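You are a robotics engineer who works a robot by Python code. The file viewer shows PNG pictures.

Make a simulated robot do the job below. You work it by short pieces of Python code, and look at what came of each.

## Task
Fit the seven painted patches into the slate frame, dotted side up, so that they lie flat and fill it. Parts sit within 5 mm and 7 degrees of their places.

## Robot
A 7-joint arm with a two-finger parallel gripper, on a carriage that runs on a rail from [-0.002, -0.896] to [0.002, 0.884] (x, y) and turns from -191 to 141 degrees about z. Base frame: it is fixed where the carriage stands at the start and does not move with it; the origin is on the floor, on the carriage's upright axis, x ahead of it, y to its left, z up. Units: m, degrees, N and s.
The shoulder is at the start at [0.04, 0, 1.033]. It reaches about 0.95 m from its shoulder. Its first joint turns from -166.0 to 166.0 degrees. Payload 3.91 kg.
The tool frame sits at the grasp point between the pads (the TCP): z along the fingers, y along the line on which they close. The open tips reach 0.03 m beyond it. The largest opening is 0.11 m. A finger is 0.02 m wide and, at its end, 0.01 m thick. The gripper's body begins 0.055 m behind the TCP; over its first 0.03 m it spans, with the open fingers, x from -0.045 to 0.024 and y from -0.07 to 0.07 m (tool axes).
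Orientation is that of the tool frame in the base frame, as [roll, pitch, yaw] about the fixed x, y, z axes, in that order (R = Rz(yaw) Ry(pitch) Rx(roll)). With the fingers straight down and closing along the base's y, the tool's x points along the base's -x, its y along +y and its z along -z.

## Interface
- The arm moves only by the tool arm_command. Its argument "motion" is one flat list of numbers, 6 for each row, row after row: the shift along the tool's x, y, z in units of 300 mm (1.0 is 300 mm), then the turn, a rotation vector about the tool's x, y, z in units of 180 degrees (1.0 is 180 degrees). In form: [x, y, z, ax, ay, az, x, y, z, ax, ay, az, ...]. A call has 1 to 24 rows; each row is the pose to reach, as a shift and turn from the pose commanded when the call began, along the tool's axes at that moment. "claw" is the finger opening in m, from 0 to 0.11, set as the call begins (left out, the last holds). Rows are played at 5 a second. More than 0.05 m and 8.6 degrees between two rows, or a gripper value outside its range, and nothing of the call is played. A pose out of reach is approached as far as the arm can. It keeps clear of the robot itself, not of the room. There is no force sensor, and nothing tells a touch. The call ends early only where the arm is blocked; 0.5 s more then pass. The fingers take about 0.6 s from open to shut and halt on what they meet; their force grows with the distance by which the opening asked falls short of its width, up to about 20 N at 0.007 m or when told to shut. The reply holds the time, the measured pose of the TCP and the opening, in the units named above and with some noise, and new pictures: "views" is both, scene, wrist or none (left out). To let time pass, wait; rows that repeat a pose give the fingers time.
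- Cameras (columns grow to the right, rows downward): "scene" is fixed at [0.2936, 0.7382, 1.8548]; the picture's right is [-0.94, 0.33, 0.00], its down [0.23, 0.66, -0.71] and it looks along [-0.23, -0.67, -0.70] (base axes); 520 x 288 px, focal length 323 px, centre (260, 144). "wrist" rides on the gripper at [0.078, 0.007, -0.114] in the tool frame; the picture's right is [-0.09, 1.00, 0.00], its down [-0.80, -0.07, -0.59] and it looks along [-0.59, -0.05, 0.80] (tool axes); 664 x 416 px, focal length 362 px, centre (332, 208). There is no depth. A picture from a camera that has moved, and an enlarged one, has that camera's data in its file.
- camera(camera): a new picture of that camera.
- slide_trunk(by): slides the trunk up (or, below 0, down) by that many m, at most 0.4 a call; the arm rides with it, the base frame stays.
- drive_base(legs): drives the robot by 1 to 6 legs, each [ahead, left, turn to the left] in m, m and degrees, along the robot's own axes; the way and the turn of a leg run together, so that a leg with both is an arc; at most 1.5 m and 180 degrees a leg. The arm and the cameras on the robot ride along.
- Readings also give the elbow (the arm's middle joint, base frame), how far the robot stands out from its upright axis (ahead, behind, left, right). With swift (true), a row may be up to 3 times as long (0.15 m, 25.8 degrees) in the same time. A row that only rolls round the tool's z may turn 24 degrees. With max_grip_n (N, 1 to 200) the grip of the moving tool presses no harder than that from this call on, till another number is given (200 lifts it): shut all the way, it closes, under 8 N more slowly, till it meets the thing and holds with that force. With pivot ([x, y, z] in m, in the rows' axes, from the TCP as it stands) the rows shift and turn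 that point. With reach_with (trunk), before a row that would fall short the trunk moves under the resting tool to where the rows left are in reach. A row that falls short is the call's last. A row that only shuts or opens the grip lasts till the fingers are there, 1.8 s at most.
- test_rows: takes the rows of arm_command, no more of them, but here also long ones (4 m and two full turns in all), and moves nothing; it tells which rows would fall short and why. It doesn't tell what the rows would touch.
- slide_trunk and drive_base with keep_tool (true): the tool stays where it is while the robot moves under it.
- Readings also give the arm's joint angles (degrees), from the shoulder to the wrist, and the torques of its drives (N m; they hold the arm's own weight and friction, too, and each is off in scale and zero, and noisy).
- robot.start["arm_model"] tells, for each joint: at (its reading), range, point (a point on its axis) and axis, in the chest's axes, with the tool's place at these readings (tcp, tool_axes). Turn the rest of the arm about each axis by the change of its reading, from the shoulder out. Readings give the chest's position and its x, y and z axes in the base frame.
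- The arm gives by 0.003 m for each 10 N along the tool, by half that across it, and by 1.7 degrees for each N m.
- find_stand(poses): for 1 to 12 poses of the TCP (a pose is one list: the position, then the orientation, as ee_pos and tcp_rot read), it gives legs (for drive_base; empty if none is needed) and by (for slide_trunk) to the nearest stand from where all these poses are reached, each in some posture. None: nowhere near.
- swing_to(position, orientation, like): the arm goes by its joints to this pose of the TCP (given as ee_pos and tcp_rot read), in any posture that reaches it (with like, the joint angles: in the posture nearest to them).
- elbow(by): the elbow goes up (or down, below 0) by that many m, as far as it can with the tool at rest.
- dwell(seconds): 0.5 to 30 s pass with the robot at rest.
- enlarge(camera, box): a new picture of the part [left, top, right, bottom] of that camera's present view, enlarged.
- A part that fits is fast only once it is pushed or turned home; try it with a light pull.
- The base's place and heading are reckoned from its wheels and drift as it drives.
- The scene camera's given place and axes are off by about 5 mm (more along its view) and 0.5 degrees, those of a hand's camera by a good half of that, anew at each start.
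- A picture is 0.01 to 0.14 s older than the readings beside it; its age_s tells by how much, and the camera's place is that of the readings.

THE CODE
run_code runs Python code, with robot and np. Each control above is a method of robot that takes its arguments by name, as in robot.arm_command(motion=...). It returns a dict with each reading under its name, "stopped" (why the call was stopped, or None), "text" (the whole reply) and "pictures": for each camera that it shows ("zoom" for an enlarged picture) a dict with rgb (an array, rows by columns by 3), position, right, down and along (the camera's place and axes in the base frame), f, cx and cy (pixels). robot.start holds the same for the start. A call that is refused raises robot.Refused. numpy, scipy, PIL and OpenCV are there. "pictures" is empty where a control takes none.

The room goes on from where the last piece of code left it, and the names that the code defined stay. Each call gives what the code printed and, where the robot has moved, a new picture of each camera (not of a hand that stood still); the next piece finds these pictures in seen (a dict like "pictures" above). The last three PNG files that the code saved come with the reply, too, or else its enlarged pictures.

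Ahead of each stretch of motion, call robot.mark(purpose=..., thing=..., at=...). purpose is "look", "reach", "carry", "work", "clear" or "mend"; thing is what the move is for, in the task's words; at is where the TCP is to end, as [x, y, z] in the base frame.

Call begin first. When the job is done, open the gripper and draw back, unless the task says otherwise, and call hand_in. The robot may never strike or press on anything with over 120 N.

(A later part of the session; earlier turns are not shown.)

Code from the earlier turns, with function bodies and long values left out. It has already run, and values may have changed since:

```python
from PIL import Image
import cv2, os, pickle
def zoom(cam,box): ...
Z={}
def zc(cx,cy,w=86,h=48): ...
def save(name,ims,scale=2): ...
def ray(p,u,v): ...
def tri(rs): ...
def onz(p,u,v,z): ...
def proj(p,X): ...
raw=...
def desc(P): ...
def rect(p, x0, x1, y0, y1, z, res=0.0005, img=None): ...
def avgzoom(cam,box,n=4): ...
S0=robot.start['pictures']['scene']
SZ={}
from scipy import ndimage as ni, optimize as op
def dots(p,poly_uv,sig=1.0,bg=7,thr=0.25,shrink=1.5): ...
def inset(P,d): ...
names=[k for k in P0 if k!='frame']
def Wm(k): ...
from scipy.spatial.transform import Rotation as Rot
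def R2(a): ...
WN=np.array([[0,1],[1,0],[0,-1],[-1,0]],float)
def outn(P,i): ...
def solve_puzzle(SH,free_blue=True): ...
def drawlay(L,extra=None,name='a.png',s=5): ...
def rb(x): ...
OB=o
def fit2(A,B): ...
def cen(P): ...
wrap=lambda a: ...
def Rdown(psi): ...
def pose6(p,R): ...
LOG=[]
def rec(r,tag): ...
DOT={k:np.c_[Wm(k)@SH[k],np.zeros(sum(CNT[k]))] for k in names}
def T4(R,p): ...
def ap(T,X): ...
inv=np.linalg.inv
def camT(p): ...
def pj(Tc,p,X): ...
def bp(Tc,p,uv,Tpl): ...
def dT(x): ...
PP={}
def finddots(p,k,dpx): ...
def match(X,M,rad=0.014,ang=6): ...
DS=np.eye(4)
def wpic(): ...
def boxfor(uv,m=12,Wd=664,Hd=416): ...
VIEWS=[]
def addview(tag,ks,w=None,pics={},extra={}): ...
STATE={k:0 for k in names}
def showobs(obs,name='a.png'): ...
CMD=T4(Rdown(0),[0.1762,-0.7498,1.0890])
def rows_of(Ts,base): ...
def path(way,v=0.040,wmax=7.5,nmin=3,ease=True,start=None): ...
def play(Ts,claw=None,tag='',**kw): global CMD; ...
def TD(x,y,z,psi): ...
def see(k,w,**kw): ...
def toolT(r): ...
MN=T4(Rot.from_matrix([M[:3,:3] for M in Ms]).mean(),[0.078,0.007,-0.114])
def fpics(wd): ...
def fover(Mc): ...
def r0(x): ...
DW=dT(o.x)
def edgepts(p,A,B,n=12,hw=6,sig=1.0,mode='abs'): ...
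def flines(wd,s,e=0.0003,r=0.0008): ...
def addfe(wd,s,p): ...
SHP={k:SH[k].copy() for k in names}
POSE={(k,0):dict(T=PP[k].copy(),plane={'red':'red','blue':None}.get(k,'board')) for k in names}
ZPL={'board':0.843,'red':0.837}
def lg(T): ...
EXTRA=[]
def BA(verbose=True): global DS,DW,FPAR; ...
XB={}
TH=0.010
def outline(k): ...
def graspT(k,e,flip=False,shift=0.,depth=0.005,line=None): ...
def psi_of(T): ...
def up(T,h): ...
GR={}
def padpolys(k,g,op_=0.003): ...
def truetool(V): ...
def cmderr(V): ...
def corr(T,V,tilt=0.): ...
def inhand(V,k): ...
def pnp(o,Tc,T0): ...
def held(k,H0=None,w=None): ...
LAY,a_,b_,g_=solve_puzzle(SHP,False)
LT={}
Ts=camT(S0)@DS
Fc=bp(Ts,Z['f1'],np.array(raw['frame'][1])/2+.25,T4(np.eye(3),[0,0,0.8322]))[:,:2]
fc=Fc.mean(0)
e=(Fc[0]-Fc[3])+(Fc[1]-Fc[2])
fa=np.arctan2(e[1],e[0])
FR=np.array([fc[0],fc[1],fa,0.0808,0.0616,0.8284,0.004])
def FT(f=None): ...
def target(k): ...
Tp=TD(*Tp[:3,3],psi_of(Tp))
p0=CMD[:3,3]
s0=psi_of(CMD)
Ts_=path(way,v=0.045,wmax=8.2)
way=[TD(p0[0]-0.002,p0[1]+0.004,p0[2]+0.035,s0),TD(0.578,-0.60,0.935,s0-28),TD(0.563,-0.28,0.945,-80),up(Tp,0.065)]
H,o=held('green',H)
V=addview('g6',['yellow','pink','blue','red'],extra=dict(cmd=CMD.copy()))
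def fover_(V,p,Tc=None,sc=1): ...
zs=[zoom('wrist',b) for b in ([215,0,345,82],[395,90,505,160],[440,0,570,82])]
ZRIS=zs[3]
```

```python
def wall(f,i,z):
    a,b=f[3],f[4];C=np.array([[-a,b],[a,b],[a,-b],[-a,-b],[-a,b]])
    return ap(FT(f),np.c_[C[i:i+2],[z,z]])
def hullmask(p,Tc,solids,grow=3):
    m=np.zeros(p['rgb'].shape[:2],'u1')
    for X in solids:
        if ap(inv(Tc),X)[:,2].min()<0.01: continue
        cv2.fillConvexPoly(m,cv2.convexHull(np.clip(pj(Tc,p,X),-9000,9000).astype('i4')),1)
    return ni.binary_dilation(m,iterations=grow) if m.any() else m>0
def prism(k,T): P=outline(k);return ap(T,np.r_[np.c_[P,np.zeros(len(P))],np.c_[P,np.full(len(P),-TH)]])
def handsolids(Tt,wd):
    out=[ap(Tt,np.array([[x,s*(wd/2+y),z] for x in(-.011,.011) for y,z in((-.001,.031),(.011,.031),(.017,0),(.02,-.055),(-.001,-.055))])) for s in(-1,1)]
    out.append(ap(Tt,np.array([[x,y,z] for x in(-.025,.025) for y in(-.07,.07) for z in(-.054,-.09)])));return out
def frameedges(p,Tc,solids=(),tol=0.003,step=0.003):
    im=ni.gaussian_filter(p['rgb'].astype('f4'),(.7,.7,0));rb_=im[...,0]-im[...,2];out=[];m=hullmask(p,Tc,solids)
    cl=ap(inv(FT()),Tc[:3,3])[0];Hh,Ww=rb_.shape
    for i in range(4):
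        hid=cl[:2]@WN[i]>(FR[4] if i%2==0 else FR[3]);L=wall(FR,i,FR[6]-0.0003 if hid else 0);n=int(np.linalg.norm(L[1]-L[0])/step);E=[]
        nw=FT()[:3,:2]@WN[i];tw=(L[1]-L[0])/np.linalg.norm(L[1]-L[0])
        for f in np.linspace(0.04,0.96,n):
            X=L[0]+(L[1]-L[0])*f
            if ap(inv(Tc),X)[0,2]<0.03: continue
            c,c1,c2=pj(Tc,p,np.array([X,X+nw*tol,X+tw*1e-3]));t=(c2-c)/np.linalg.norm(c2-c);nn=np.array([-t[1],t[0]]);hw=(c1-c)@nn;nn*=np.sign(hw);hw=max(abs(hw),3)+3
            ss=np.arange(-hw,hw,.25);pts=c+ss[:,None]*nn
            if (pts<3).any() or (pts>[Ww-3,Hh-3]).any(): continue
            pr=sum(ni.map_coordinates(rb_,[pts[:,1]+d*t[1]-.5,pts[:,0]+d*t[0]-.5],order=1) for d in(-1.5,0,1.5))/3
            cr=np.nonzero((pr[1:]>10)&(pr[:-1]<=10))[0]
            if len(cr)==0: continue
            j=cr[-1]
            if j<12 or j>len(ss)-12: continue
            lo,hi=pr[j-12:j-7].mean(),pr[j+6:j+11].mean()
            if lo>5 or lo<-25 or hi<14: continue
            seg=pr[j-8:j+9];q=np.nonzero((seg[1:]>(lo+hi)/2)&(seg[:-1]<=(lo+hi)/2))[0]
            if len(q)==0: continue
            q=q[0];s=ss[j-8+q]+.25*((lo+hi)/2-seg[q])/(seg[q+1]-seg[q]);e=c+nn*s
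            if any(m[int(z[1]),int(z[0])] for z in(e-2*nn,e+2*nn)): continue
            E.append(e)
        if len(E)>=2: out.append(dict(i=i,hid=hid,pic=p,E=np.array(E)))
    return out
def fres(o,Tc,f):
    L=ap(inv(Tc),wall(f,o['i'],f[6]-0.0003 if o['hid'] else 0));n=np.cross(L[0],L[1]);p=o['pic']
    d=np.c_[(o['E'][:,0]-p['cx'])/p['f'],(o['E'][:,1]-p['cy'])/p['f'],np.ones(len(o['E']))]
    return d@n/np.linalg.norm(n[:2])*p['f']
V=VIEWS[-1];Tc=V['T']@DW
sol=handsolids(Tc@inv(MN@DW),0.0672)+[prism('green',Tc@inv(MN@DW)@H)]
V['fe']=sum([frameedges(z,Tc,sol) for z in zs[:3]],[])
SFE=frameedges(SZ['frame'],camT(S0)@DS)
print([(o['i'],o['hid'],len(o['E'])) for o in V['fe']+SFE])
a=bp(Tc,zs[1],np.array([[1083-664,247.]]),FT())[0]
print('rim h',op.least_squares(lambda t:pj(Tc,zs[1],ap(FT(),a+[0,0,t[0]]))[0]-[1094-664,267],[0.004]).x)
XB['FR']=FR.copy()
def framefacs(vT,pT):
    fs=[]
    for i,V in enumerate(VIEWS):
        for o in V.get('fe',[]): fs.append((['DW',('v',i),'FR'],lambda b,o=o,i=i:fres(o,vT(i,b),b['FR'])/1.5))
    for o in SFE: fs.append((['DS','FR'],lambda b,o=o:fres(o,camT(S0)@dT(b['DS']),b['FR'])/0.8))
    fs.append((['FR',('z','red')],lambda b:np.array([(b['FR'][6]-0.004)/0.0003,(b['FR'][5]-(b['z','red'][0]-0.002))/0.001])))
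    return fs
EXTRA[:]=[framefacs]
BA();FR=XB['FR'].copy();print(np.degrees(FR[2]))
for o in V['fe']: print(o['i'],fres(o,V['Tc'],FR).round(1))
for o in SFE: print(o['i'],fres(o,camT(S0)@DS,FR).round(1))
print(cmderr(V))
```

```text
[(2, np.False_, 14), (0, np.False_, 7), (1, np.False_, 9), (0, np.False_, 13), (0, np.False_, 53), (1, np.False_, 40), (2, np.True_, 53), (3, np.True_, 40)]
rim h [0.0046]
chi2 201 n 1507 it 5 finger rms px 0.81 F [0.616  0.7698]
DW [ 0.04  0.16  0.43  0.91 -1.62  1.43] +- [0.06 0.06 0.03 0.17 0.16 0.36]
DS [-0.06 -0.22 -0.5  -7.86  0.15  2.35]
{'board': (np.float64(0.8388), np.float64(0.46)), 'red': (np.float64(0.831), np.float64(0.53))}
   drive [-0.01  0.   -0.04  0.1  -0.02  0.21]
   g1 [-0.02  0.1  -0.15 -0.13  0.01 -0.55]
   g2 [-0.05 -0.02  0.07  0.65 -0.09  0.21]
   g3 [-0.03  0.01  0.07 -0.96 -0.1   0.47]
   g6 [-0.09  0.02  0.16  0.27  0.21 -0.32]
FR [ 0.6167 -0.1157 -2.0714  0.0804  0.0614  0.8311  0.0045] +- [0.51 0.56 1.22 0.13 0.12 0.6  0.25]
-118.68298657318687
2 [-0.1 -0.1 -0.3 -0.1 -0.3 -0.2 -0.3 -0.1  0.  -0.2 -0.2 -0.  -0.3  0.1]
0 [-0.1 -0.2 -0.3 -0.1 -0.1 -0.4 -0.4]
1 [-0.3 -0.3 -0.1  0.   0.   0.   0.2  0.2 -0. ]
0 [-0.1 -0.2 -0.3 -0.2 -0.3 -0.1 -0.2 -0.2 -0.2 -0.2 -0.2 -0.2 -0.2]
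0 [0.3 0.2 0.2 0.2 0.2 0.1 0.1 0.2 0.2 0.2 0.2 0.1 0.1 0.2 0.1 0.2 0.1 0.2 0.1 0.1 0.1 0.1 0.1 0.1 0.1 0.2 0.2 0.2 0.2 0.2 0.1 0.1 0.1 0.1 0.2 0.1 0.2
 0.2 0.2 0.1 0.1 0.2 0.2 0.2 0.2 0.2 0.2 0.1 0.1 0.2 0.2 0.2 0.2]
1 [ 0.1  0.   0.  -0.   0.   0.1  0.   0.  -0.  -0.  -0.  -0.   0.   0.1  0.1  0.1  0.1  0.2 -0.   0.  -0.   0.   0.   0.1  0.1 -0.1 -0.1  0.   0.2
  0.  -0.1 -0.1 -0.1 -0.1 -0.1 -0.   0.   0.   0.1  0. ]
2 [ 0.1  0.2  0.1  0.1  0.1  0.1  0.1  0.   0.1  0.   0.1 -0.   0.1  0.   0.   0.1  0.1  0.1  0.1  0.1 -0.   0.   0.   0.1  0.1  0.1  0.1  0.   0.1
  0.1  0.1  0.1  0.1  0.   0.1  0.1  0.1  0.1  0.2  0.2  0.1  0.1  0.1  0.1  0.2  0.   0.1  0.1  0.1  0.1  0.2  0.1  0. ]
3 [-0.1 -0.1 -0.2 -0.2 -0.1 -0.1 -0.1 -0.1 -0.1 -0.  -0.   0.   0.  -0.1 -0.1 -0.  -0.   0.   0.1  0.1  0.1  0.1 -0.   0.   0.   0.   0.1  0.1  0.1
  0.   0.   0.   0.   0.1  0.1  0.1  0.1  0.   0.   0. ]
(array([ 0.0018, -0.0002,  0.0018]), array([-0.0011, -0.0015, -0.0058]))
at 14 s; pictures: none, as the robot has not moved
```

```python
Ts=camT(S0)@DS;p=SZ['frame']
a=bp(Ts,p,np.array([[200+1188/5.5,10+274/5.5]]),T4(np.eye(3),[0,0,ZPL['red']-TH]))[0];a=a+[0,0,ZPL['red']-TH]
for nm,q in(('base top',(1172,243)),('rim top',(1158,212))): print(nm,op.least_squares(lambda t:pj(Ts,p,a+[0,0,t[0]])[0]-[200+q[0]/5.5,10+q[1]/5.5],[0.004]).x)
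def framefacs(vT,pT):
    fs=[]
    for i,V in enumerate(VIEWS):
        for o in V.get('fe',[]): fs.append((['DW',('v',i),'FR'],lambda b,o=o,i=i:fres(o,vT(i,b),b['FR'])/1.0))
    for o in SFE: fs.append((['DS','FR'],lambda b,o=o:fres(o,camT(S0)@dT(b['DS']),b['FR'])/0.8))
    fs.append((['FR',('z','red')],lambda b:np.array([(b['FR'][6]-0.0048)/0.0003,(b['FR'][5]-(b['z','red'][0]-0.002))/0.003])))
    return fs
EXTRA[:]=[framefacs]
BA();FR=XB['FR'].copy()
def placeT(k,H,h,off=(0,0)): return up(FT()@T4(np.eye(3),[off[0],off[1],0])@LT[k],TH+h)@inv(H)
Tn=corr(placeT('green',H,0.010),V,tilt=1);print(Tn[:3,3],psi_of(Tn))
r=play(path([Tn],v=0.02),tag='g7')
def frameview(tag,k,H,wd,ks=()):
    V=addview(tag,ks,extra=dict(cmd=CMD.copy()));Tc=V['T']@DW;w=V['w'];Tt=Tc@inv(MN@DW)
    sol=handsolids(Tt,wd)+([prism(k,Tt@H)] if k else [])+[prism(j,PP[j]) for j in names if STATE[j]>0]
    V['fe']=[];V['zs']=[]
    for x0 in (0,160,320,480):
        for y0 in (0,95,190):
            box=[x0,y0,min(664,x0+184),y0+115];fake=dict(w)
            uv=np.vstack([pj(Tc,w,np.linspace(*wall(FR,i,0),40)) for i in range(4)]);zz=np.concatenate([ap(inv(Tc),np.linspace(*wall(FR,i,0),40))[:,2] for i in range(4)])
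            ins=(zz>0.03)&(uv[:,0]>box[0])&(uv[:,0]<box[2])&(uv[:,1]>box[1])&(uv[:,1]<min(box[3],270))
            if ins.sum()<2: continue
            z=zoom('wrist',box);V['zs'].append(z);V['fe']+=frameedges(z,Tc,sol,tol=0.0025)
    print([(o['i'],len(o['E'])) for o in V['fe']]);return V
def report(k,V,H):
    Tt=truetool(V);D=inv(FT())@Tt@H;E=inv(LT[k])@D
    bot=ap(D,np.c_[outline(k),np.full(len(SHP[k]),-TH)])
    print(k,'offset in frame mm',((D[:2,3]-LT[k][:2,3])*1000).round(2),'yaw',np.degrees(lg(E)[2]).round(2),'bottom above floor',(bot[:,2]*1000).round(1))
    print('   wall gaps',[round((FR[4 if i%2==0 else 3]-(bot[:,:2]@WN[i]).max())*1000,2) for i in range(4)],'cmderr',cmderr(V)[0]*1000,np.degrees(cmderr(V)[1]))
H,o=held('green',H)
V=frameview('g7','green',H,0.0672,['red','blue']);BA();FR=XB['FR'].copy();report('green',V,H)
for o in V['fe']: print(o['i'],fres(o,V['Tc'],FR).round(1))
```

```text
base top [0.007]
rim top [0.0139]
chi2 192 n 1507 it 3 finger rms px 0.81 F [0.6146 0.7679]
DW [ 0.05  0.16  0.43  0.91 -1.6   1.44] +- [0.06 0.06 0.03 0.17 0.16 0.36]
DS [-0.06 -0.22 -0.5  -7.84  0.26  2.11]
{'board': (np.float64(0.8387), np.float64(0.46)), 'red': (np.float64(0.8309), np.float64(0.53))}
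   drive [-0.01 -0.   -0.04  0.09 -0.02  0.23]
   g1 [-0.01  0.1  -0.15 -0.13  0.01 -0.56]
   g2 [-0.05 -0.03  0.06  0.66 -0.09  0.18]
   g3 [-0.03  0.    0.06 -0.94 -0.09  0.45]
   g6 [-0.07  0.01  0.16  0.26  0.2  -0.27]
FR [ 0.6168 -0.1156 -2.0715  0.0805  0.0615  0.8308  0.005 ] +- [0.5  0.56 1.12 0.13 0.12 0.6  0.25]
[ 0.5565 -0.1656  0.8737] -106.52694132237622
g7 t 15.8 rows 5 ee [0.5569, -0.167, 0.8744] err mm [ 0.4 -1.4  0.7] deg [-0.08  0.3  -0.07] w 0.0672 
  q [-48.4, 46.2, -42.0, 96.3, 37.3, 52.5, 98.1] elbow [0.2516, -0.1448, 1.2752] chest z 1.0332
held green 33 rms 0.09 shift [-0.43  0.06 -0.48] rot [ 0.28 -0.07  0.17]
   outline in tool mm [[29.3, -27.8, 24.4], [35.8, 19.8, 24.7], [22.7, 33.9, 24.7], [-14.5, 33.8, 24.7], [-0.4, -34.0, 24.4]]
g7 blue 7 of 7 err mm 0.016
[(2, 5), (1, 3), (0, 16), (0, 13), (1, 3)]
chi2 197 n 1567 it 4 finger rms px 0.81 F [0.6097 0.7713]
DW [ 0.05  0.17  0.43  0.89 -1.62  1.45] +- [0.05 0.05 0.03 0.16 0.15 0.36]
DS [-0.06 -0.23 -0.5  -7.94 -0.14  2.58]
{'board': (np.float64(0.839), np.float64(0.42)), 'red': (np.float64(0.8313), np.float64(0.47))}
   g1 [-0.01  0.1  -0.15 -0.12  0.01 -0.45]
   g2 [-0.05 -0.02  0.07  0.62 -0.05  0.34]
   g3 [-0.02  0.    0.07 -0.99 -0.06  0.62]
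   g6 [-0.04  0.    0.16  0.09  0.03  0.06]
   g7 [-0.04 -0.01 -0.01  0.19  0.1  -0.92]
FR [ 0.6166 -0.1157 -2.0715  0.0805  0.0615  0.8312  0.005 ] +- [0.41 0.45 1.   0.12 0.11 0.54 0.25]
green offset in frame mm [ 0.6  -0.77] yaw 0.18 bottom above floor [9.3 9.  8.9 9.  9.4]
   wall gaps [np.float64(53.36), np.float64(0.27), np.float64(0.27), np.float64(114.19)] cmderr [ 0.7862 -0.5731  1.1245] [-0.0372  0.2388 -0.1627]
2 [ 0.1 -0.5 -0.1 -0.1  0.3]
1 [-0. -0.  0.]
0 [ 0.  -0.  -0.1 -0.2 -0.1 -0.2  0.  -0.1 -0.  -0.  -0.  -0.1  0.  -0.  -0.   0. ]
0 [-0.   0.  -0.1 -0.   0.1 -0.   0.   0.2 -0.   0.   0.   0.1  0.1]
1 [-0.1 -0.1 -0.1]
at 16 s; pictures: scene, wrist, 123_zoom.png, 124_zoom.png, 125_zoom.png
```

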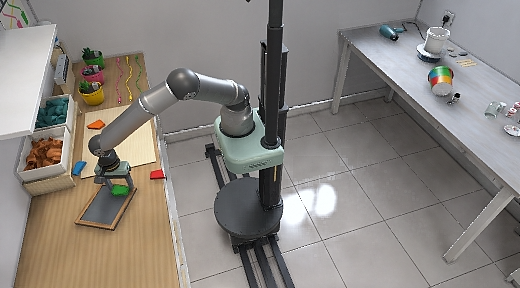

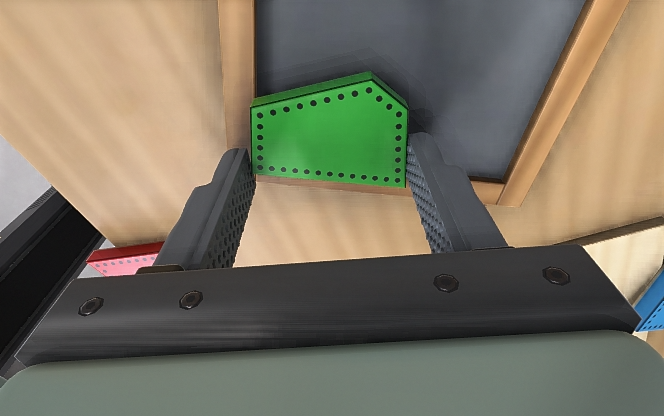

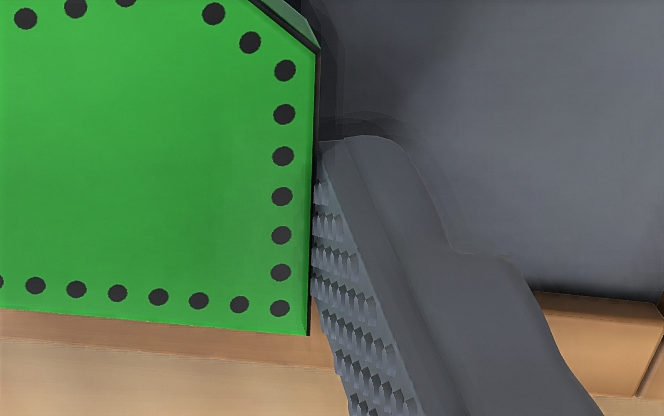

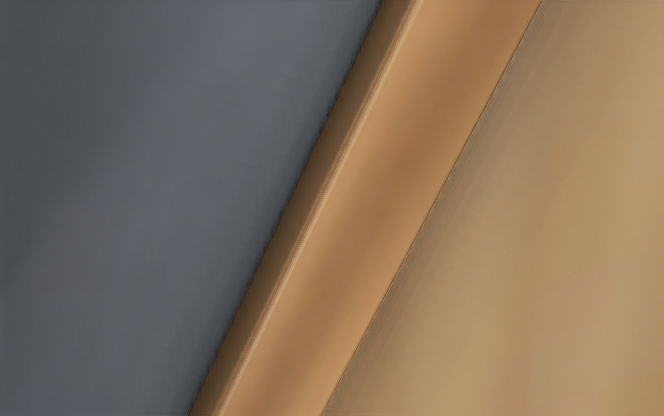

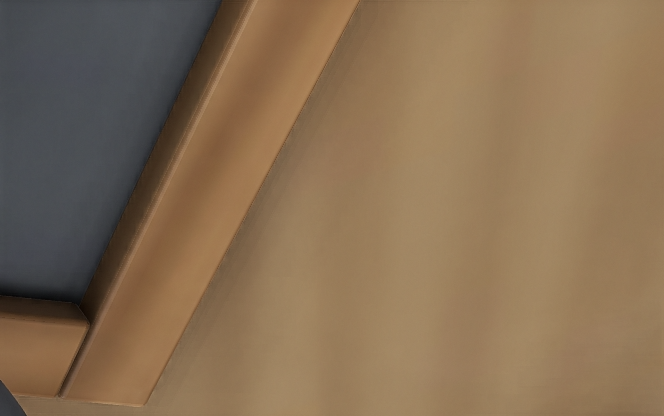

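```python
z=V['zs'][-1];a=bp(V['Tc'],z,np.array([[80,303.]]),FT())[0]
print('rim h',op.least_squares(lambda t:pj(V['Tc'],z,ap(FT(),a+[0,0,t[0]]))[0]-[91,323],[0.004]).x)
Tn=corr(placeT('green',H,0.0006,(0.0001,-0.0002)),V,tilt=1);print((Tn[:3,3]-CMD[:3,3])*1000)
mid=Tn.copy();mid[2,3]=CMD[2,3]-0.002
r=play([mid,up(Tn,0.003),Tn],tag='g8')
H2,o=held('green',H)
V=frameview('g8','green',H2,0.0672,['red','blue']);BA();FR=XB['FR'].copy();H2,o=held('green',H);report('green',V,H2)
print(LOG[-2]['joint torques'],LOG[-1]['joint torques'])
save('a.png',[zoom('scene',[80,165,166,213])['rgb']],2.5)
```

```text
rim h [0.0048]
[ 0.5595  0.1801 -8.5583]
g8 t 16.6 rows 3 ee [0.5574, -0.1674, 0.8668] err mm [ 0.4 -2.   1.6] deg [0.15 0.05 0.11] w 0.0672 
  q [-48.0, 46.7, -41.2, 96.8, 38.3, 50.9, 97.4] elbow [0.2571, -0.1426, 1.2735] chest z 1.0332
held green 34 rms 0.09 shift [-0.41  0.05 -0.52] rot [ 0.27 -0.06  0.17]
   outline in tool mm [[29.3, -27.8, 24.4], [35.8, 19.8, 24.6], [22.7, 33.9, 24.7], [-14.4, 33.8, 24.6], [-0.3, -34.0, 24.3]]
[(2, 2), (1, 2), (0, 14), (0, 14), (1, 2)]
chi2 199 n 1607 it 2 finger rms px 0.81 F [0.6152 0.7682]
DW [ 0.05  0.17  0.43  0.89 -1.6   1.44] +- [0.05 0.05 0.03 0.16 0.15 0.36]
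DS [-0.06 -0.23 -0.51 -7.84 -0.11  2.72]
{'board': (np.float64(0.8389), np.float64(0.41)), 'red': (np.float64(0.8312), np.float64(0.44))}
   g2 [-0.05 -0.03  0.07  0.61 -0.07  0.27]
   g3 [-0.03  0.    0.07 -0.99 -0.08  0.55]
   g6 [-0.05  0.01  0.16  0.08 -0.04 -0.09]
   g7 [-0.04 -0.   -0.01  0.17  0.03 -1.07]
   g8 [ 0.02 -0.03 -0.02  0.03  0.22  0.58]
FR [ 0.6166 -0.1158 -2.0714  0.0805  0.0615  0.831   0.005 ] +- [0.36 0.4  0.95 0.12 0.1  0.5  0.24]
held green 34 rms 0.09 shift [-0.4   0.05 -0.54] rot [ 0.27 -0.06  0.17]
   outline in tool mm [[29.3, -27.8, 24.4], [35.8, 19.8, 24.6], [22.7, 33.9, 24.6], [-14.4, 33.8, 24.6], [-0.3, -34.0, 24.3]]
green offset in frame mm [-0.52 -0.27] yaw 0.12 bottom above floor [1.  1.1 1.1 1.  0.8]
   wall gaps [np.float64(52.81), np.float64(1.51), np.float64(0.86), np.float64(113.01)] cmderr [ 0.9212 -0.2202  1.2454] [ 0.1504  0.0184 -0.0328]
[-0.96, -19.9, -3.87, -5.47, 0.07, -0.21, 0.04] [-0.01, -19.13, -3.65, -5.43, 0.01, -0.02, 0.08]
at 17 s; pictures: scene, wrist, a.png
```

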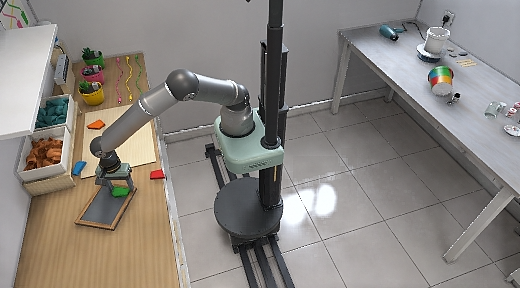

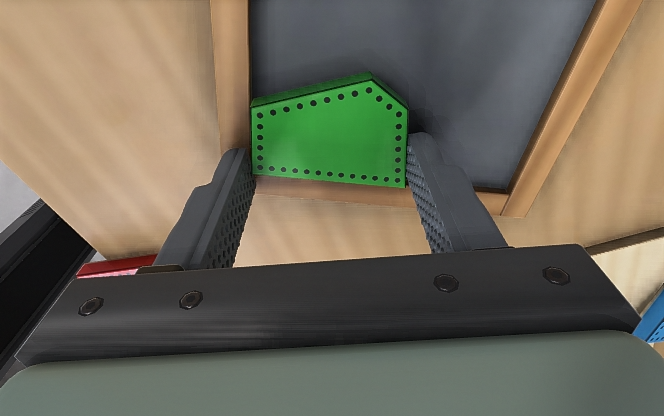

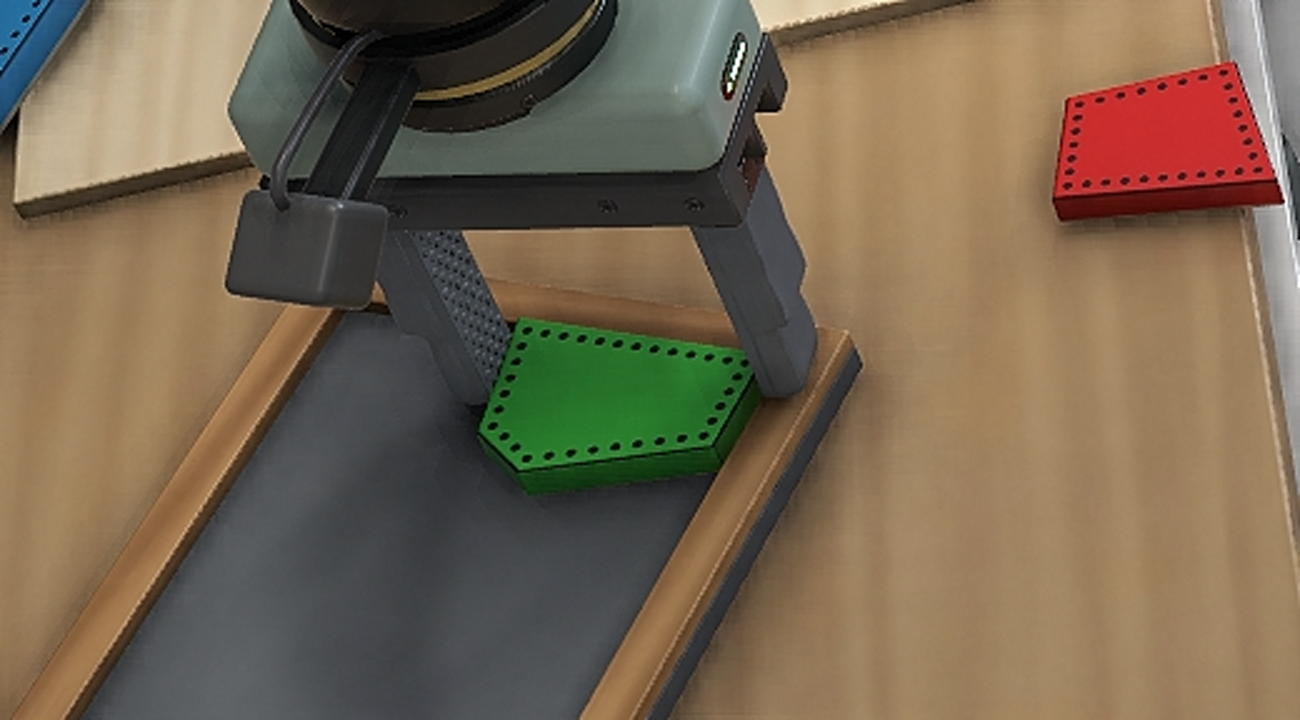

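```python
def nudge(dx,dy,dz,dyaw=0,about=None):
    T=CMD.copy();T[:3,3]+=FT()[:3,:3]@np.array([dx,dy,dz])/1000
    T[:3,:3]=Rot.from_euler('z',dyaw,degrees=True).as_matrix()@T[:3,:3];return T
r=play([nudge(0.8,0,-0.4)],tag='g9')
robot.mark(purpose='clear',thing='green patch',at=CMD[:3,3].tolist())
r=play([CMD.copy()],claw=0.077,tag='g10')
STATE['green']=1;ZPL['frame']=FR[5]+TH;POSE['green',1]=dict(T=target('green'),plane='frame');PP['green']=target('green')
def framefacs(vT,pT):
    fs=[]
    for i,V in enumerate(VIEWS):
        for o in V.get('fe',[]): fs.append((['DW',('v',i),'FR'],lambda b,o=o,i=i:fres(o,vT(i,b),b['FR'])/1.0))
    for o in SFE: fs.append((['DS','FR'],lambda b,o=o:fres(o,camT(S0)@dT(b['DS']),b['FR'])/0.8))
    fs.append((['FR',('z','frame')],lambda b:np.array([(b['FR'][6]-0.0049)/0.0002,(b['FR'][5]+TH-b['z','frame'][0])/0.0002])))
    return fs
EXTRA[:]=[framefacs]
V=frameview('g10',None,None,0.077,['green','red']);BA();FR=XB['FR'].copy()
def placed():
    for k in names:
        if STATE[k]>0:
            D=inv(FT())@PP[k];E=inv(LT[k])@D;P=ap(D,np.c_[outline(k),np.zeros(len(SHP[k]))])
            print(k,'offset mm',((D[:2,3]-LT[k][:2,3])*1000).round(2),'yaw',np.degrees(lg(E)[2]).round(2),'wall gaps',[float(round((FR[4 if i%2==0 else 3]-(P[:,:2]@WN[i]).max())*1000,2)) for i in range(4)])
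placed()
T_,e=pnp(V['obs'][0],V['Tc'],PP['green']);print(T_[2],e)
```

```text
g9 t 16.9 rows 1 ee [0.5574, -0.1674, 0.8667] err mm [ 0.7 -1.3  1.9] deg [0.15 0.05 0.11] w 0.0672 
  q [-48.0, 46.7, -41.2, 96.8, 38.3, 50.9, 97.4] elbow [0.2591, -0.1441, 1.2741] chest z 1.0322
g10 t 17.5 rows 1 ee [0.5573, -0.1675, 0.8665] err mm [ 0.6 -1.4  1.7] deg [ 0.24  0.34 -0.09] w 0.0774 
  q [-47.9, 46.8, -41.2, 96.6, 38.2, 51.3, 97.4] elbow [0.2548, -0.1453, 1.2732] chest z 1.0322
g10 green 34 of 34 err mm 0.02
[(2, 3), (2, 2), (0, 14), (0, 14)]
chi2 297 n 1714 it 4 finger rms px 0.82 F [0.6107 0.7505]
DW [ 0.13  0.19  0.43  0.81 -1.41  1.49] +- [0.05 0.05 0.03 0.15 0.15 0.36]
DS [-0.07 -0.24 -0.48 -7.87 -0.27  3.23]
{'board': (np.float64(0.8389), np.float64(0.4)), 'red': (np.float64(0.8315), np.float64(0.42)), 'frame': (np.float64(0.8415), np.float64(0.42))}
   g3 [-0.04  0.02  0.04 -0.97 -0.11  0.65]
   g6 [-0.08  0.02  0.14  0.09 -0.02  0.14]
   g7 [-0.06 -0.02 -0.03  0.16  0.   -0.82]
   g8 [ 0.02 -0.04 -0.04  0.02  0.14  0.82]
   g10 [ 0.11 -0.11  0.25  0.04 -0.02 -1.15]
FR [ 0.6166 -0.1158 -2.0723  0.0804  0.0615  0.8314  0.0049] +- [0.34 0.39 0.9  0.11 0.08 0.44 0.17]
green offset mm [-0.89  0.22] yaw 0.43 wall gaps [52.21, 1.59, 1.23, 112.57]
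[-0.0025 -0.0003  1.      0.8415] 0.09189280440507022
at 18 s; pictures: scene, wrist, 149_zoom.png, 150_zoom.png, 151_zoom.png
```

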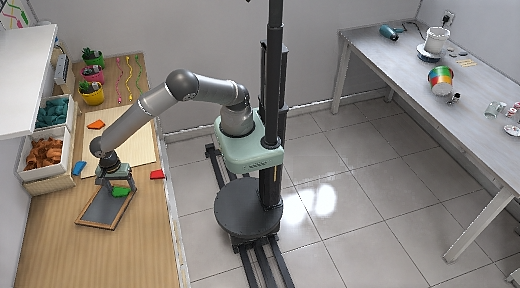

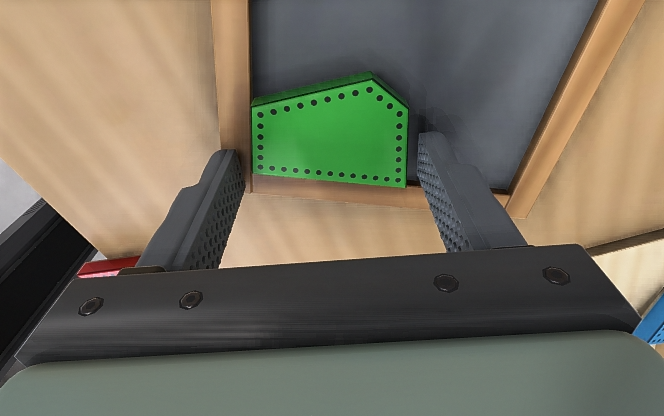

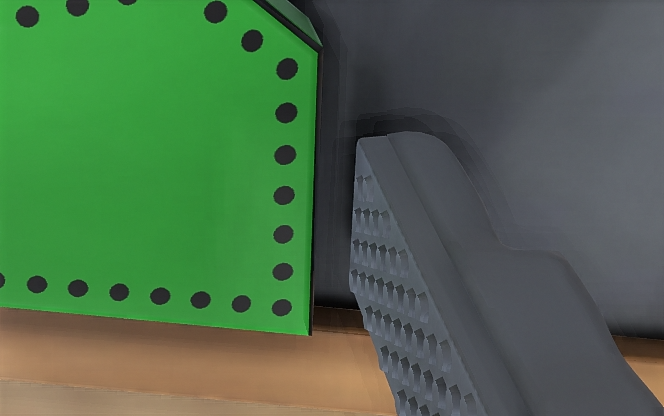

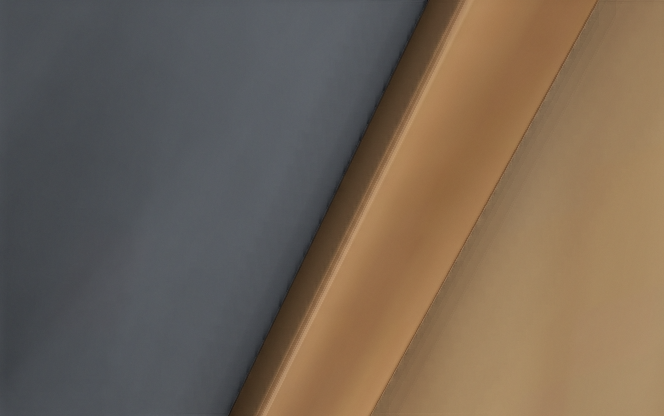

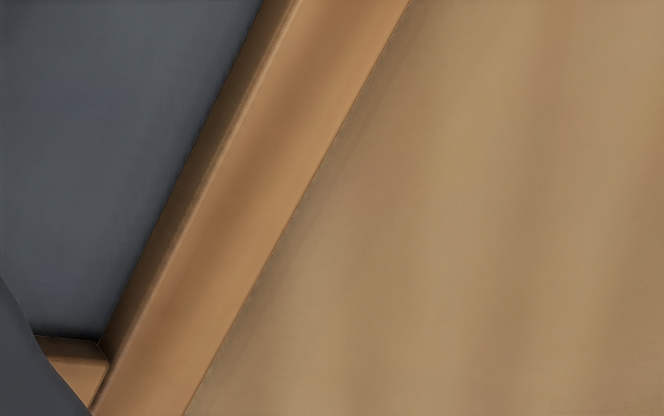

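```python
for o in V['fe']: print(o['i'],fres(o,V['Tc'],FR).round(1))
for V_ in VIEWS:
    for o in V_['obs']:
        r_=pj(V_['Tc'],o['pic'],ap(POSE[o['k'],o['state']]['T'],DOT[o['k']][o['id']]))-o['uv'];print(V_['tag'],o['k'],r_.std().round(2),end='; ')
print()
z=zoom('wrist',[215,130,325,199]);z2=zoom('wrist',[350,140,460,209])
Image.fromarray(np.hstack([fover_(V,z),fover_(V,z2)])).save('a.png')
GR['orange']=graspT('orange',0,flip=True);To=PP['orange']@GR['orange'][0];print(To[:3,3],psi_of(To),GR['orange'][1])
```

```text
2 [2.4 2.8 2.7]
2 [-4.5 -5. ]
0 [ 0.9  0.8  0.6  0.6  0.4  0.3  0.4  0.3  0.1  0.1  0.   0.1  0.1 -0.2]
0 [ 0.  -0.2 -0.1 -0.3 -0.2 -0.5 -0.3 -0.4 -0.4 -0.6 -0.5 -0.6 -0.6 -0.8]
start purple 0.07; start red 0.07; drive purple 0.07; g1 green 0.08; g1 purple 0.07; g2 green 0.1; g2 purple 0.14; g2 orange 0.1; g3 green 0.09; g6 blue 0.08; g6 red 0.13; g7 blue 0.08; g10 green 0.11; 
[ 0.6679 -0.6088  0.8639] -61.13081326613204 0.06828255433972574
at 18 s; pictures: a.png
```

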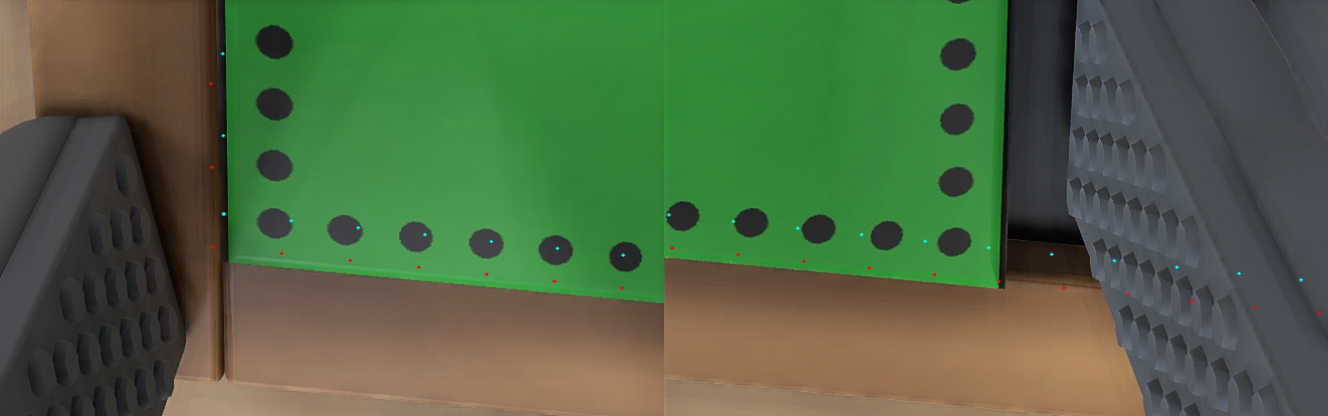

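```python
def frameedges(p,Tc,solids=(),tol=0.003,step=0.002):
    im=ni.gaussian_filter(p['rgb'].astype('f4'),(.8,.8,0));rb_=im[...,0]-im[...,2];ra=rb_/(im[...,0]+im[...,2]+15);out=[];m=hullmask(p,Tc,solids)
    cl=ap(inv(FT()),Tc[:3,3])[0];Hh,Ww=rb_.shape
    for i in range(4):
        hid=cl[:2]@WN[i]>(FR[4] if i%2==0 else FR[3]);L=wall(FR,i,FR[6]-0.0003 if hid else 0);n=int(np.linalg.norm(L[1]-L[0])/step);E=[]
        nw=FT()[:3,:2]@WN[i];tw=(L[1]-L[0])/np.linalg.norm(L[1]-L[0])
        for f in np.linspace(0.03,0.97,n):
            X=L[0]+(L[1]-L[0])*f
            if ap(inv(Tc),X)[0,2]<0.03: continue
            c,c1,c2=pj(Tc,p,np.array([X,X+nw*tol,X+tw*1e-3]));t=(c2-c)/np.linalg.norm(c2-c);nn=np.array([-t[1],t[0]]);hw=(c1-c)@nn;nn*=np.sign(hw);hw=max(abs(hw),3)+4
            ss=np.arange(-hw,hw,.25);pts=c+ss[:,None]*nn
            if (pts<3).any() or (pts>[Ww-3,Hh-3]).any(): continue
            sm=lambda A:sum(ni.map_coordinates(A,[pts[:,1]+d*t[1]-.5,pts[:,0]+d*t[0]-.5],order=1) for d in(-3,-1.5,0,1.5,3))/5
            pr,pa=sm(rb_),sm(ra)
            cr=np.nonzero((pa[1:]>.1)&(pa[:-1]<=.1))[0];cr=[j for j in cr if 16<=j<len(ss)-14]
            if len(cr)==0: continue
            j=cr[-1]
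            if not(-.2<pa[j-16:j-8].mean()<.04 and .14<pa[j+6:j+12].mean()<.5): continue
            lo,hi=pr[j-12:j-7].mean(),pr[j+6:j+11].mean()
            seg=pr[j-8:j+9];q=np.nonzero((seg[1:]>(lo+hi)/2)&(seg[:-1]<=(lo+hi)/2))[0]
            if len(q)==0: continue
            q=q[0];s=ss[j-8+q]+.25*((lo+hi)/2-seg[q])/(seg[q+1]-seg[q]);e=c+nn*s
            if any(m[int(z[1]),int(z[0])] for z in(np.clip(e-7*nn,0,[Ww-1,Hh-1]),e,e+2*nn)): continue
            E.append(e)
        if len(E)>=2: out.append(dict(i=i,hid=hid,pic=p,E=np.array(E)))
    return out
def refe(V,k,H,wd,extra=()):
    Tc=V['Tc'];Tt=Tc@inv(MN@DW)
    sol=handsolids(Tt,wd)+([prism(k,Tt@H)] if k else [])+[prism(j,PP[j]) for j in extra]
    V['fe']=sum([frameedges(z,Tc,sol,tol=0.0025) for z in V['zs']],[]);print([(o['i'],len(o['E'])) for o in V['fe']])
V['zs']+=[z,z2];refe(V,None,None,0.077,['green']);refe(VIEWS[-2],'green',H2,0.0672);refe(VIEWS[-3],'green',H2,0.0672)
def rob(r,c=1.5): return np.sign(r)*np.sqrt(c*c*np.log1p((r/c)**2))
def framefacs(vT,pT):
    fs=[]
    for i,V in enumerate(VIEWS):
        for o in V.get('fe',[]): fs.append((['DW',('v',i),'FR'],lambda b,o=o,i=i:rob(fres(o,vT(i,b),b['FR'])/1.0,3)))
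    for o in SFE: fs.append((['DS','FR'],lambda b,o=o:fres(o,camT(S0)@dT(b['DS']),b['FR'])/0.8))
    fs.append((['FR',('z','frame')],lambda b:np.array([(b['FR'][6]-0.0049)/0.0002,(b['FR'][5]+TH-b['z','frame'][0])/0.0002])))
    return fs
EXTRA[:]=[framefacs]
BA();FR=XB['FR'].copy();placed()
for o in V['fe']: print(o['i'],fres(o,V['Tc'],FR).round(1))
report('green',VIEWS[-2],H2)
```

```text
[(2, 8), (0, 21), (0, 22)]
[(2, 8), (1, 4), (0, 21), (0, 22), (1, 4)]
[(2, 11), (1, 5), (0, 22), (0, 20), (1, 4)]
chi2 218 n 1779 it 3 finger rms px 0.81 F [0.6054 0.7736]
DW [ 0.05  0.18  0.44  0.84 -1.62  1.46] +- [0.05 0.05 0.03 0.15 0.15 0.36]
DS [-0.06 -0.23 -0.5  -8.28 -0.26  3.19]
{'board': (np.float64(0.839), np.float64(0.4)), 'red': (np.float64(0.8314), np.float64(0.42)), 'frame': (np.float64(0.842), np.float64(0.42))}
   g3 [-0.04  0.01  0.06 -0.97 -0.12  0.64]
   g6 [-0.09  0.01  0.17  0.07  0.01 -0.04]
   g7 [-0.05  0.    0.    0.17 -0.04 -0.79]
   g8 [ 0.   -0.03 -0.05  0.02  0.21  0.88]
   g10 [-0.   -0.07  0.03 -0.12  0.07 -0.83]
FR [ 0.6166 -0.1158 -2.0713  0.0804  0.0613  0.8316  0.0048] +- [0.33 0.39 0.89 0.11 0.08 0.44 0.17]
green offset mm [-0.6  -0.16] yaw 0.14 wall gaps [52.56, 1.44, 0.79, 112.89]
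2 [ 0.1  0.2  0.   0.  -0.   0.1  0.1  0.4]
0 [-0.   0.   0.2  0.  -0.   0.   0.   0.  -0.  -0.1 -0.  -0.1 -0.   0.1 -0.   0.1  0.1  0.1  0.1  0.  -0. ]
0 [ 0.1 -0.1 -0.1  0.  -0.1 -0.   0.   0.   0.1  0.   0.1 -0.1  0.1 -0.   0.1  0.   0.   0.1  0.1  0.  -0.   0.1]
green offset in frame mm [-0.43 -0.24] yaw 0.09 bottom above floor [0.7 0.8 0.8 0.7 0.5]
   wall gaps [np.float64(52.64), np.float64(1.36), np.float64(0.74), np.float64(113.02)] cmderr [ 0.8787 -0.2601  1.5722] [ 0.1271  0.0185 -0.0601]
at 18 s; pictures: none, as the robot has not moved
```

```python
print(bp(V['Tc'],z2,np.array([[1020-664,240.],[1075-664,245.]]),FT()),FR[3])
V['fe'].append(dict(i=1,hid=False,pic=z2,E=np.array([[1020-664,240.],[1047-664,242.5],[1075-664,245.]])))
BA();FR=XB['FR'].copy();placed()
To=PP['orange']@GR['orange'][0]
p0=CMD[:3,3];s0=psi_of(CMD)
way=[TD(p0[0],p0[1]-0.002,p0[2]+0.03,s0),TD(0.585,-0.30,0.935,-94),TD(0.65,-0.55,0.935,-66),up(To,0.04)]
Ts_=path(way,v=0.045,wmax=8.2);print(len(Ts_));print(robot.test_rows(motion=rows_of(Ts_[:24],CMD))['text'])
def handpts(wd):
    B=[]
    for s in(-1,1): B+=[[x,s*(wd/2+y),z] for x in(-.01,.01) for y,z in((0,.03),(.01,.03),(.011,.012),(.015,.005),(.016,-.02),(.018,-.04),(.018,-.055))]
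    B+=[[x,y,z] for x in(-.024,.024) for y in(-.058,0,.058) for z in(-.055,-.08,-.11)]
    B+=[[-.047,y,z] for y in(-.025,.025) for z in(-.075,-.115)]
    B+=[[.04*np.cos(a),.04*np.sin(a),z] for a in np.arange(0,6.28,.4) for z in(-.11,-.15)]
    B+=[[.078+x,.007+y,-.114+z] for x in(-.018,.018) for y in(-.018,.018) for z in(-.02,.015)]
    return np.array(B)
Y=ap(To,handpts(0.08));print('max x by height',[(z,round(Y[(Y[:,2]>z)&(Y[:,2]<=z+.04),0].max(),3)) for z in(0.83,0.87,0.91,0.95)])
Ts=camT(S0)@DS
def sc(p,u,v,z): return bp(Ts,p,np.array([[u,v]],float),T4(np.eye(3),[0,0,z]))[0]+[0,0,z]
print('riser foot',sc(Z['d'],175,252,0.8214),bp(VIEWS[4]['Tc'],ZRIS,np.array([[1193-664,548-416.]]),T4(np.eye(3),[0,0,0.8214])))
for zz in(0.88,0.885,0.89): print(sc(Z['d'],275/2,369/2,zz))
print('bin',sc(OB,525/2.5,495/2.5,0.885),[sc(OB,484/2.5,425/2.5,zz) for zz in(0.935,0.945,0.955)])
```

```text
[[0.0802 0.0122 0.    ]
 [0.0801 0.0166 0.    ]] 0.08039569504274051
chi2 219 n 1782 it 2 finger rms px 0.81 F [0.6037 0.7741]
DW [ 0.05  0.18  0.44  0.84 -1.62  1.47] +- [0.05 0.05 0.03 0.15 0.15 0.36]
DS [-0.06 -0.22 -0.5  -8.28 -0.22  3.06]
{'board': (np.float64(0.8389), np.float64(0.4)), 'red': (np.float64(0.8314), np.float64(0.42)), 'frame': (np.float64(0.842), np.float64(0.42))}
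   g3 [-0.04  0.01  0.06 -0.96 -0.12  0.63]
   g6 [-0.09  0.01  0.17  0.09  0.06 -0.04]
   g7 [-0.05  0.    0.    0.19  0.01 -0.79]
   g8 [ 0.   -0.03 -0.05  0.04  0.25  0.88]
   g10 [-0.01 -0.07  0.03 -0.2  -0.08 -0.84]
FR [ 0.6166 -0.1157 -2.0713  0.0804  0.0613  0.8316  0.0048] +- [0.32 0.35 0.88 0.1  0.08 0.44 0.17]
green offset mm [-0.34 -0.17] yaw 0.14 wall gaps [52.57, 1.2, 0.79, 113.16]
15
every row is in reach
max x by height [(0.83, np.float64(0.721)), (0.87, np.float64(0.723)), (0.91, np.float64(0.73)), (0.95, np.float64(0.73))]
riser foot [ 0.7372 -0.2573  0.8214] [[ 0.5056 -0.5853  0.    ]]
[ 0.7387 -0.2678  0.88  ]
[ 0.7364 -0.2626  0.885 ]
[ 0.7342 -0.2575  0.89  ]
bin [ 0.7521 -0.2832  0.885 ] [array([ 0.7506, -0.2838,  0.935 ]), array([ 0.7457, -0.2727,  0.945 ]), array([ 0.7408, -0.2616,  0.955 ])]
at 18 s; pictures: scene, wrist
```

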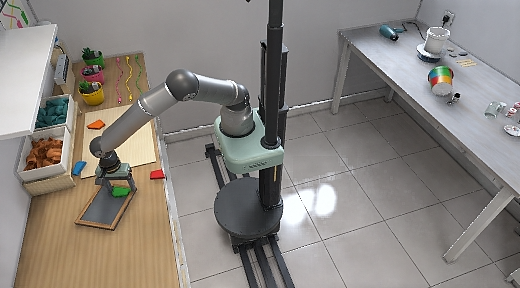

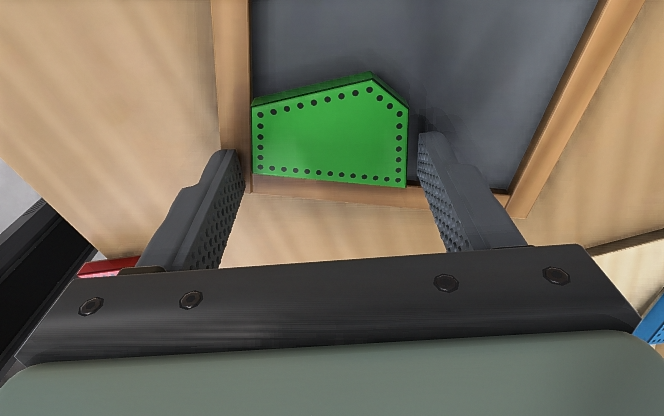

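```python
robot.mark(purpose='reach',thing='orange patch',at=To[:3,3].tolist())
way=[TD(p0[0],p0[1]-0.002,p0[2]+0.028,s0),TD(0.585,-0.30,0.92,-94),TD(0.65,-0.55,0.92,-66),up(To,0.03)]
r=play(path(way,v=0.045,wmax=8.2),claw=0.081,tag='o1')
V=addview('o1',['orange'],extra=dict(cmd=CMD.copy()));BA()
def toolvs(k,V):
    E=inv(GR[k][0])@inv(PP[k])@truetool(V);print('tool vs planned grasp',(E[:3,3]*1000).round(2),np.degrees(lg(E)[:3]).round(2),'cmderr',(cmderr(V)[0]*1000).round(2))
toolvs('orange',V)
save('a.png',[zoom('scene',[40,70,136,124])['rgb']],2.5)
```

```text
o1 t 21.0 rows 15 ee [0.6699, -0.6095, 0.8956] err mm [ 2.  -0.7  1.7] deg [-0.18 -0.1  -0.19] w 0.0811 
  q [8.3, 59.8, -31.6, 57.5, 28.9, 69.3, 24.8] elbow [0.3789, -0.4153, 1.1967] chest z 1.0318
o1 orange 36 of 36 err mm 0.027
chi2 229 n 1860 it 3 finger rms px 0.81 F [0.5911 0.7812]
DW [ 0.04  0.19  0.44  0.81 -1.65  1.5 ] +- [0.05 0.05 0.03 0.14 0.14 0.35]
DS [-0.06 -0.22 -0.51 -8.35 -0.02  3.19]
{'board': (np.float64(0.8388), np.float64(0.38)), 'red': (np.float64(0.8313), np.float64(0.41)), 'frame': (np.float64(0.8419), np.float64(0.41))}
   g6 [-0.08  0.02  0.17  0.09  0.1  -0.13]
   g7 [-0.03  0.01  0.01  0.18  0.04 -0.88]
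   g8 [ 0.01 -0.03 -0.05  0.03  0.31  0.78]
   g10 [-0.01 -0.06  0.03 -0.22 -0.01 -0.93]
   o1 [-0.04 -0.06 -0.09 -0.23 -0.22  0.82]
FR [ 0.6166 -0.1156 -2.0711  0.0804  0.0613  0.8315  0.0048] +- [0.31 0.35 0.86 0.1  0.08 0.43 0.17]
tool vs planned grasp [ -1.36   0.32 -30.42] [-0.05 -0.24  0.34] cmderr [ 0.98 -0.95  0.29]
at 21 s; pictures: scene, wrist, a.png
```

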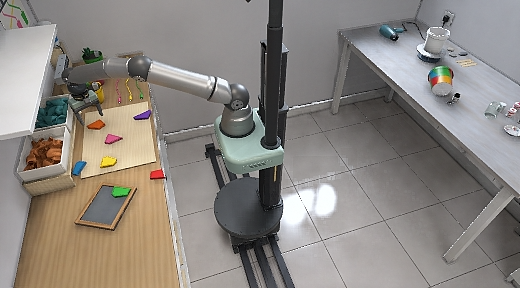

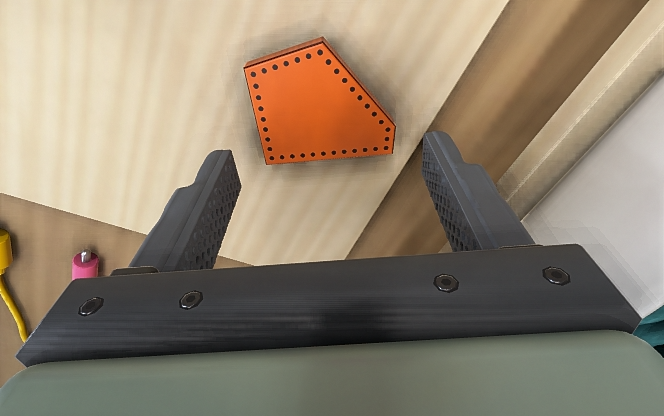

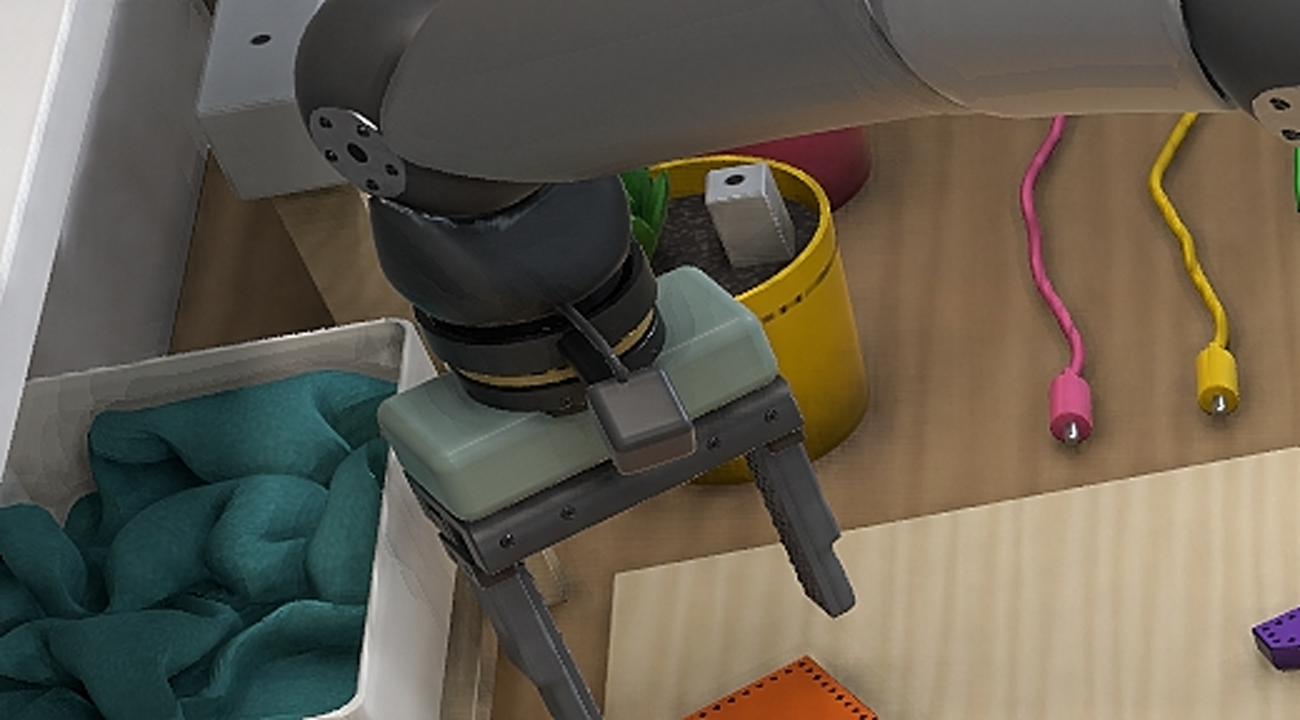

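```python
w=V['w'];Mc=MN@DW
print('rail corners',bp(Mc,w,np.array([[581,244.],[75,279.]]),T4(np.eye(3),[0,0,-0.055])))
z=zoom('wrist',[430,0,664,330]);save('a.png',[z['rgb']],2);ZB=z
```

```text
rail corners [[ 0.022   0.0561  0.    ]
 [ 0.0221 -0.0555  0.    ]]
at 21 s; pictures: a.png
```

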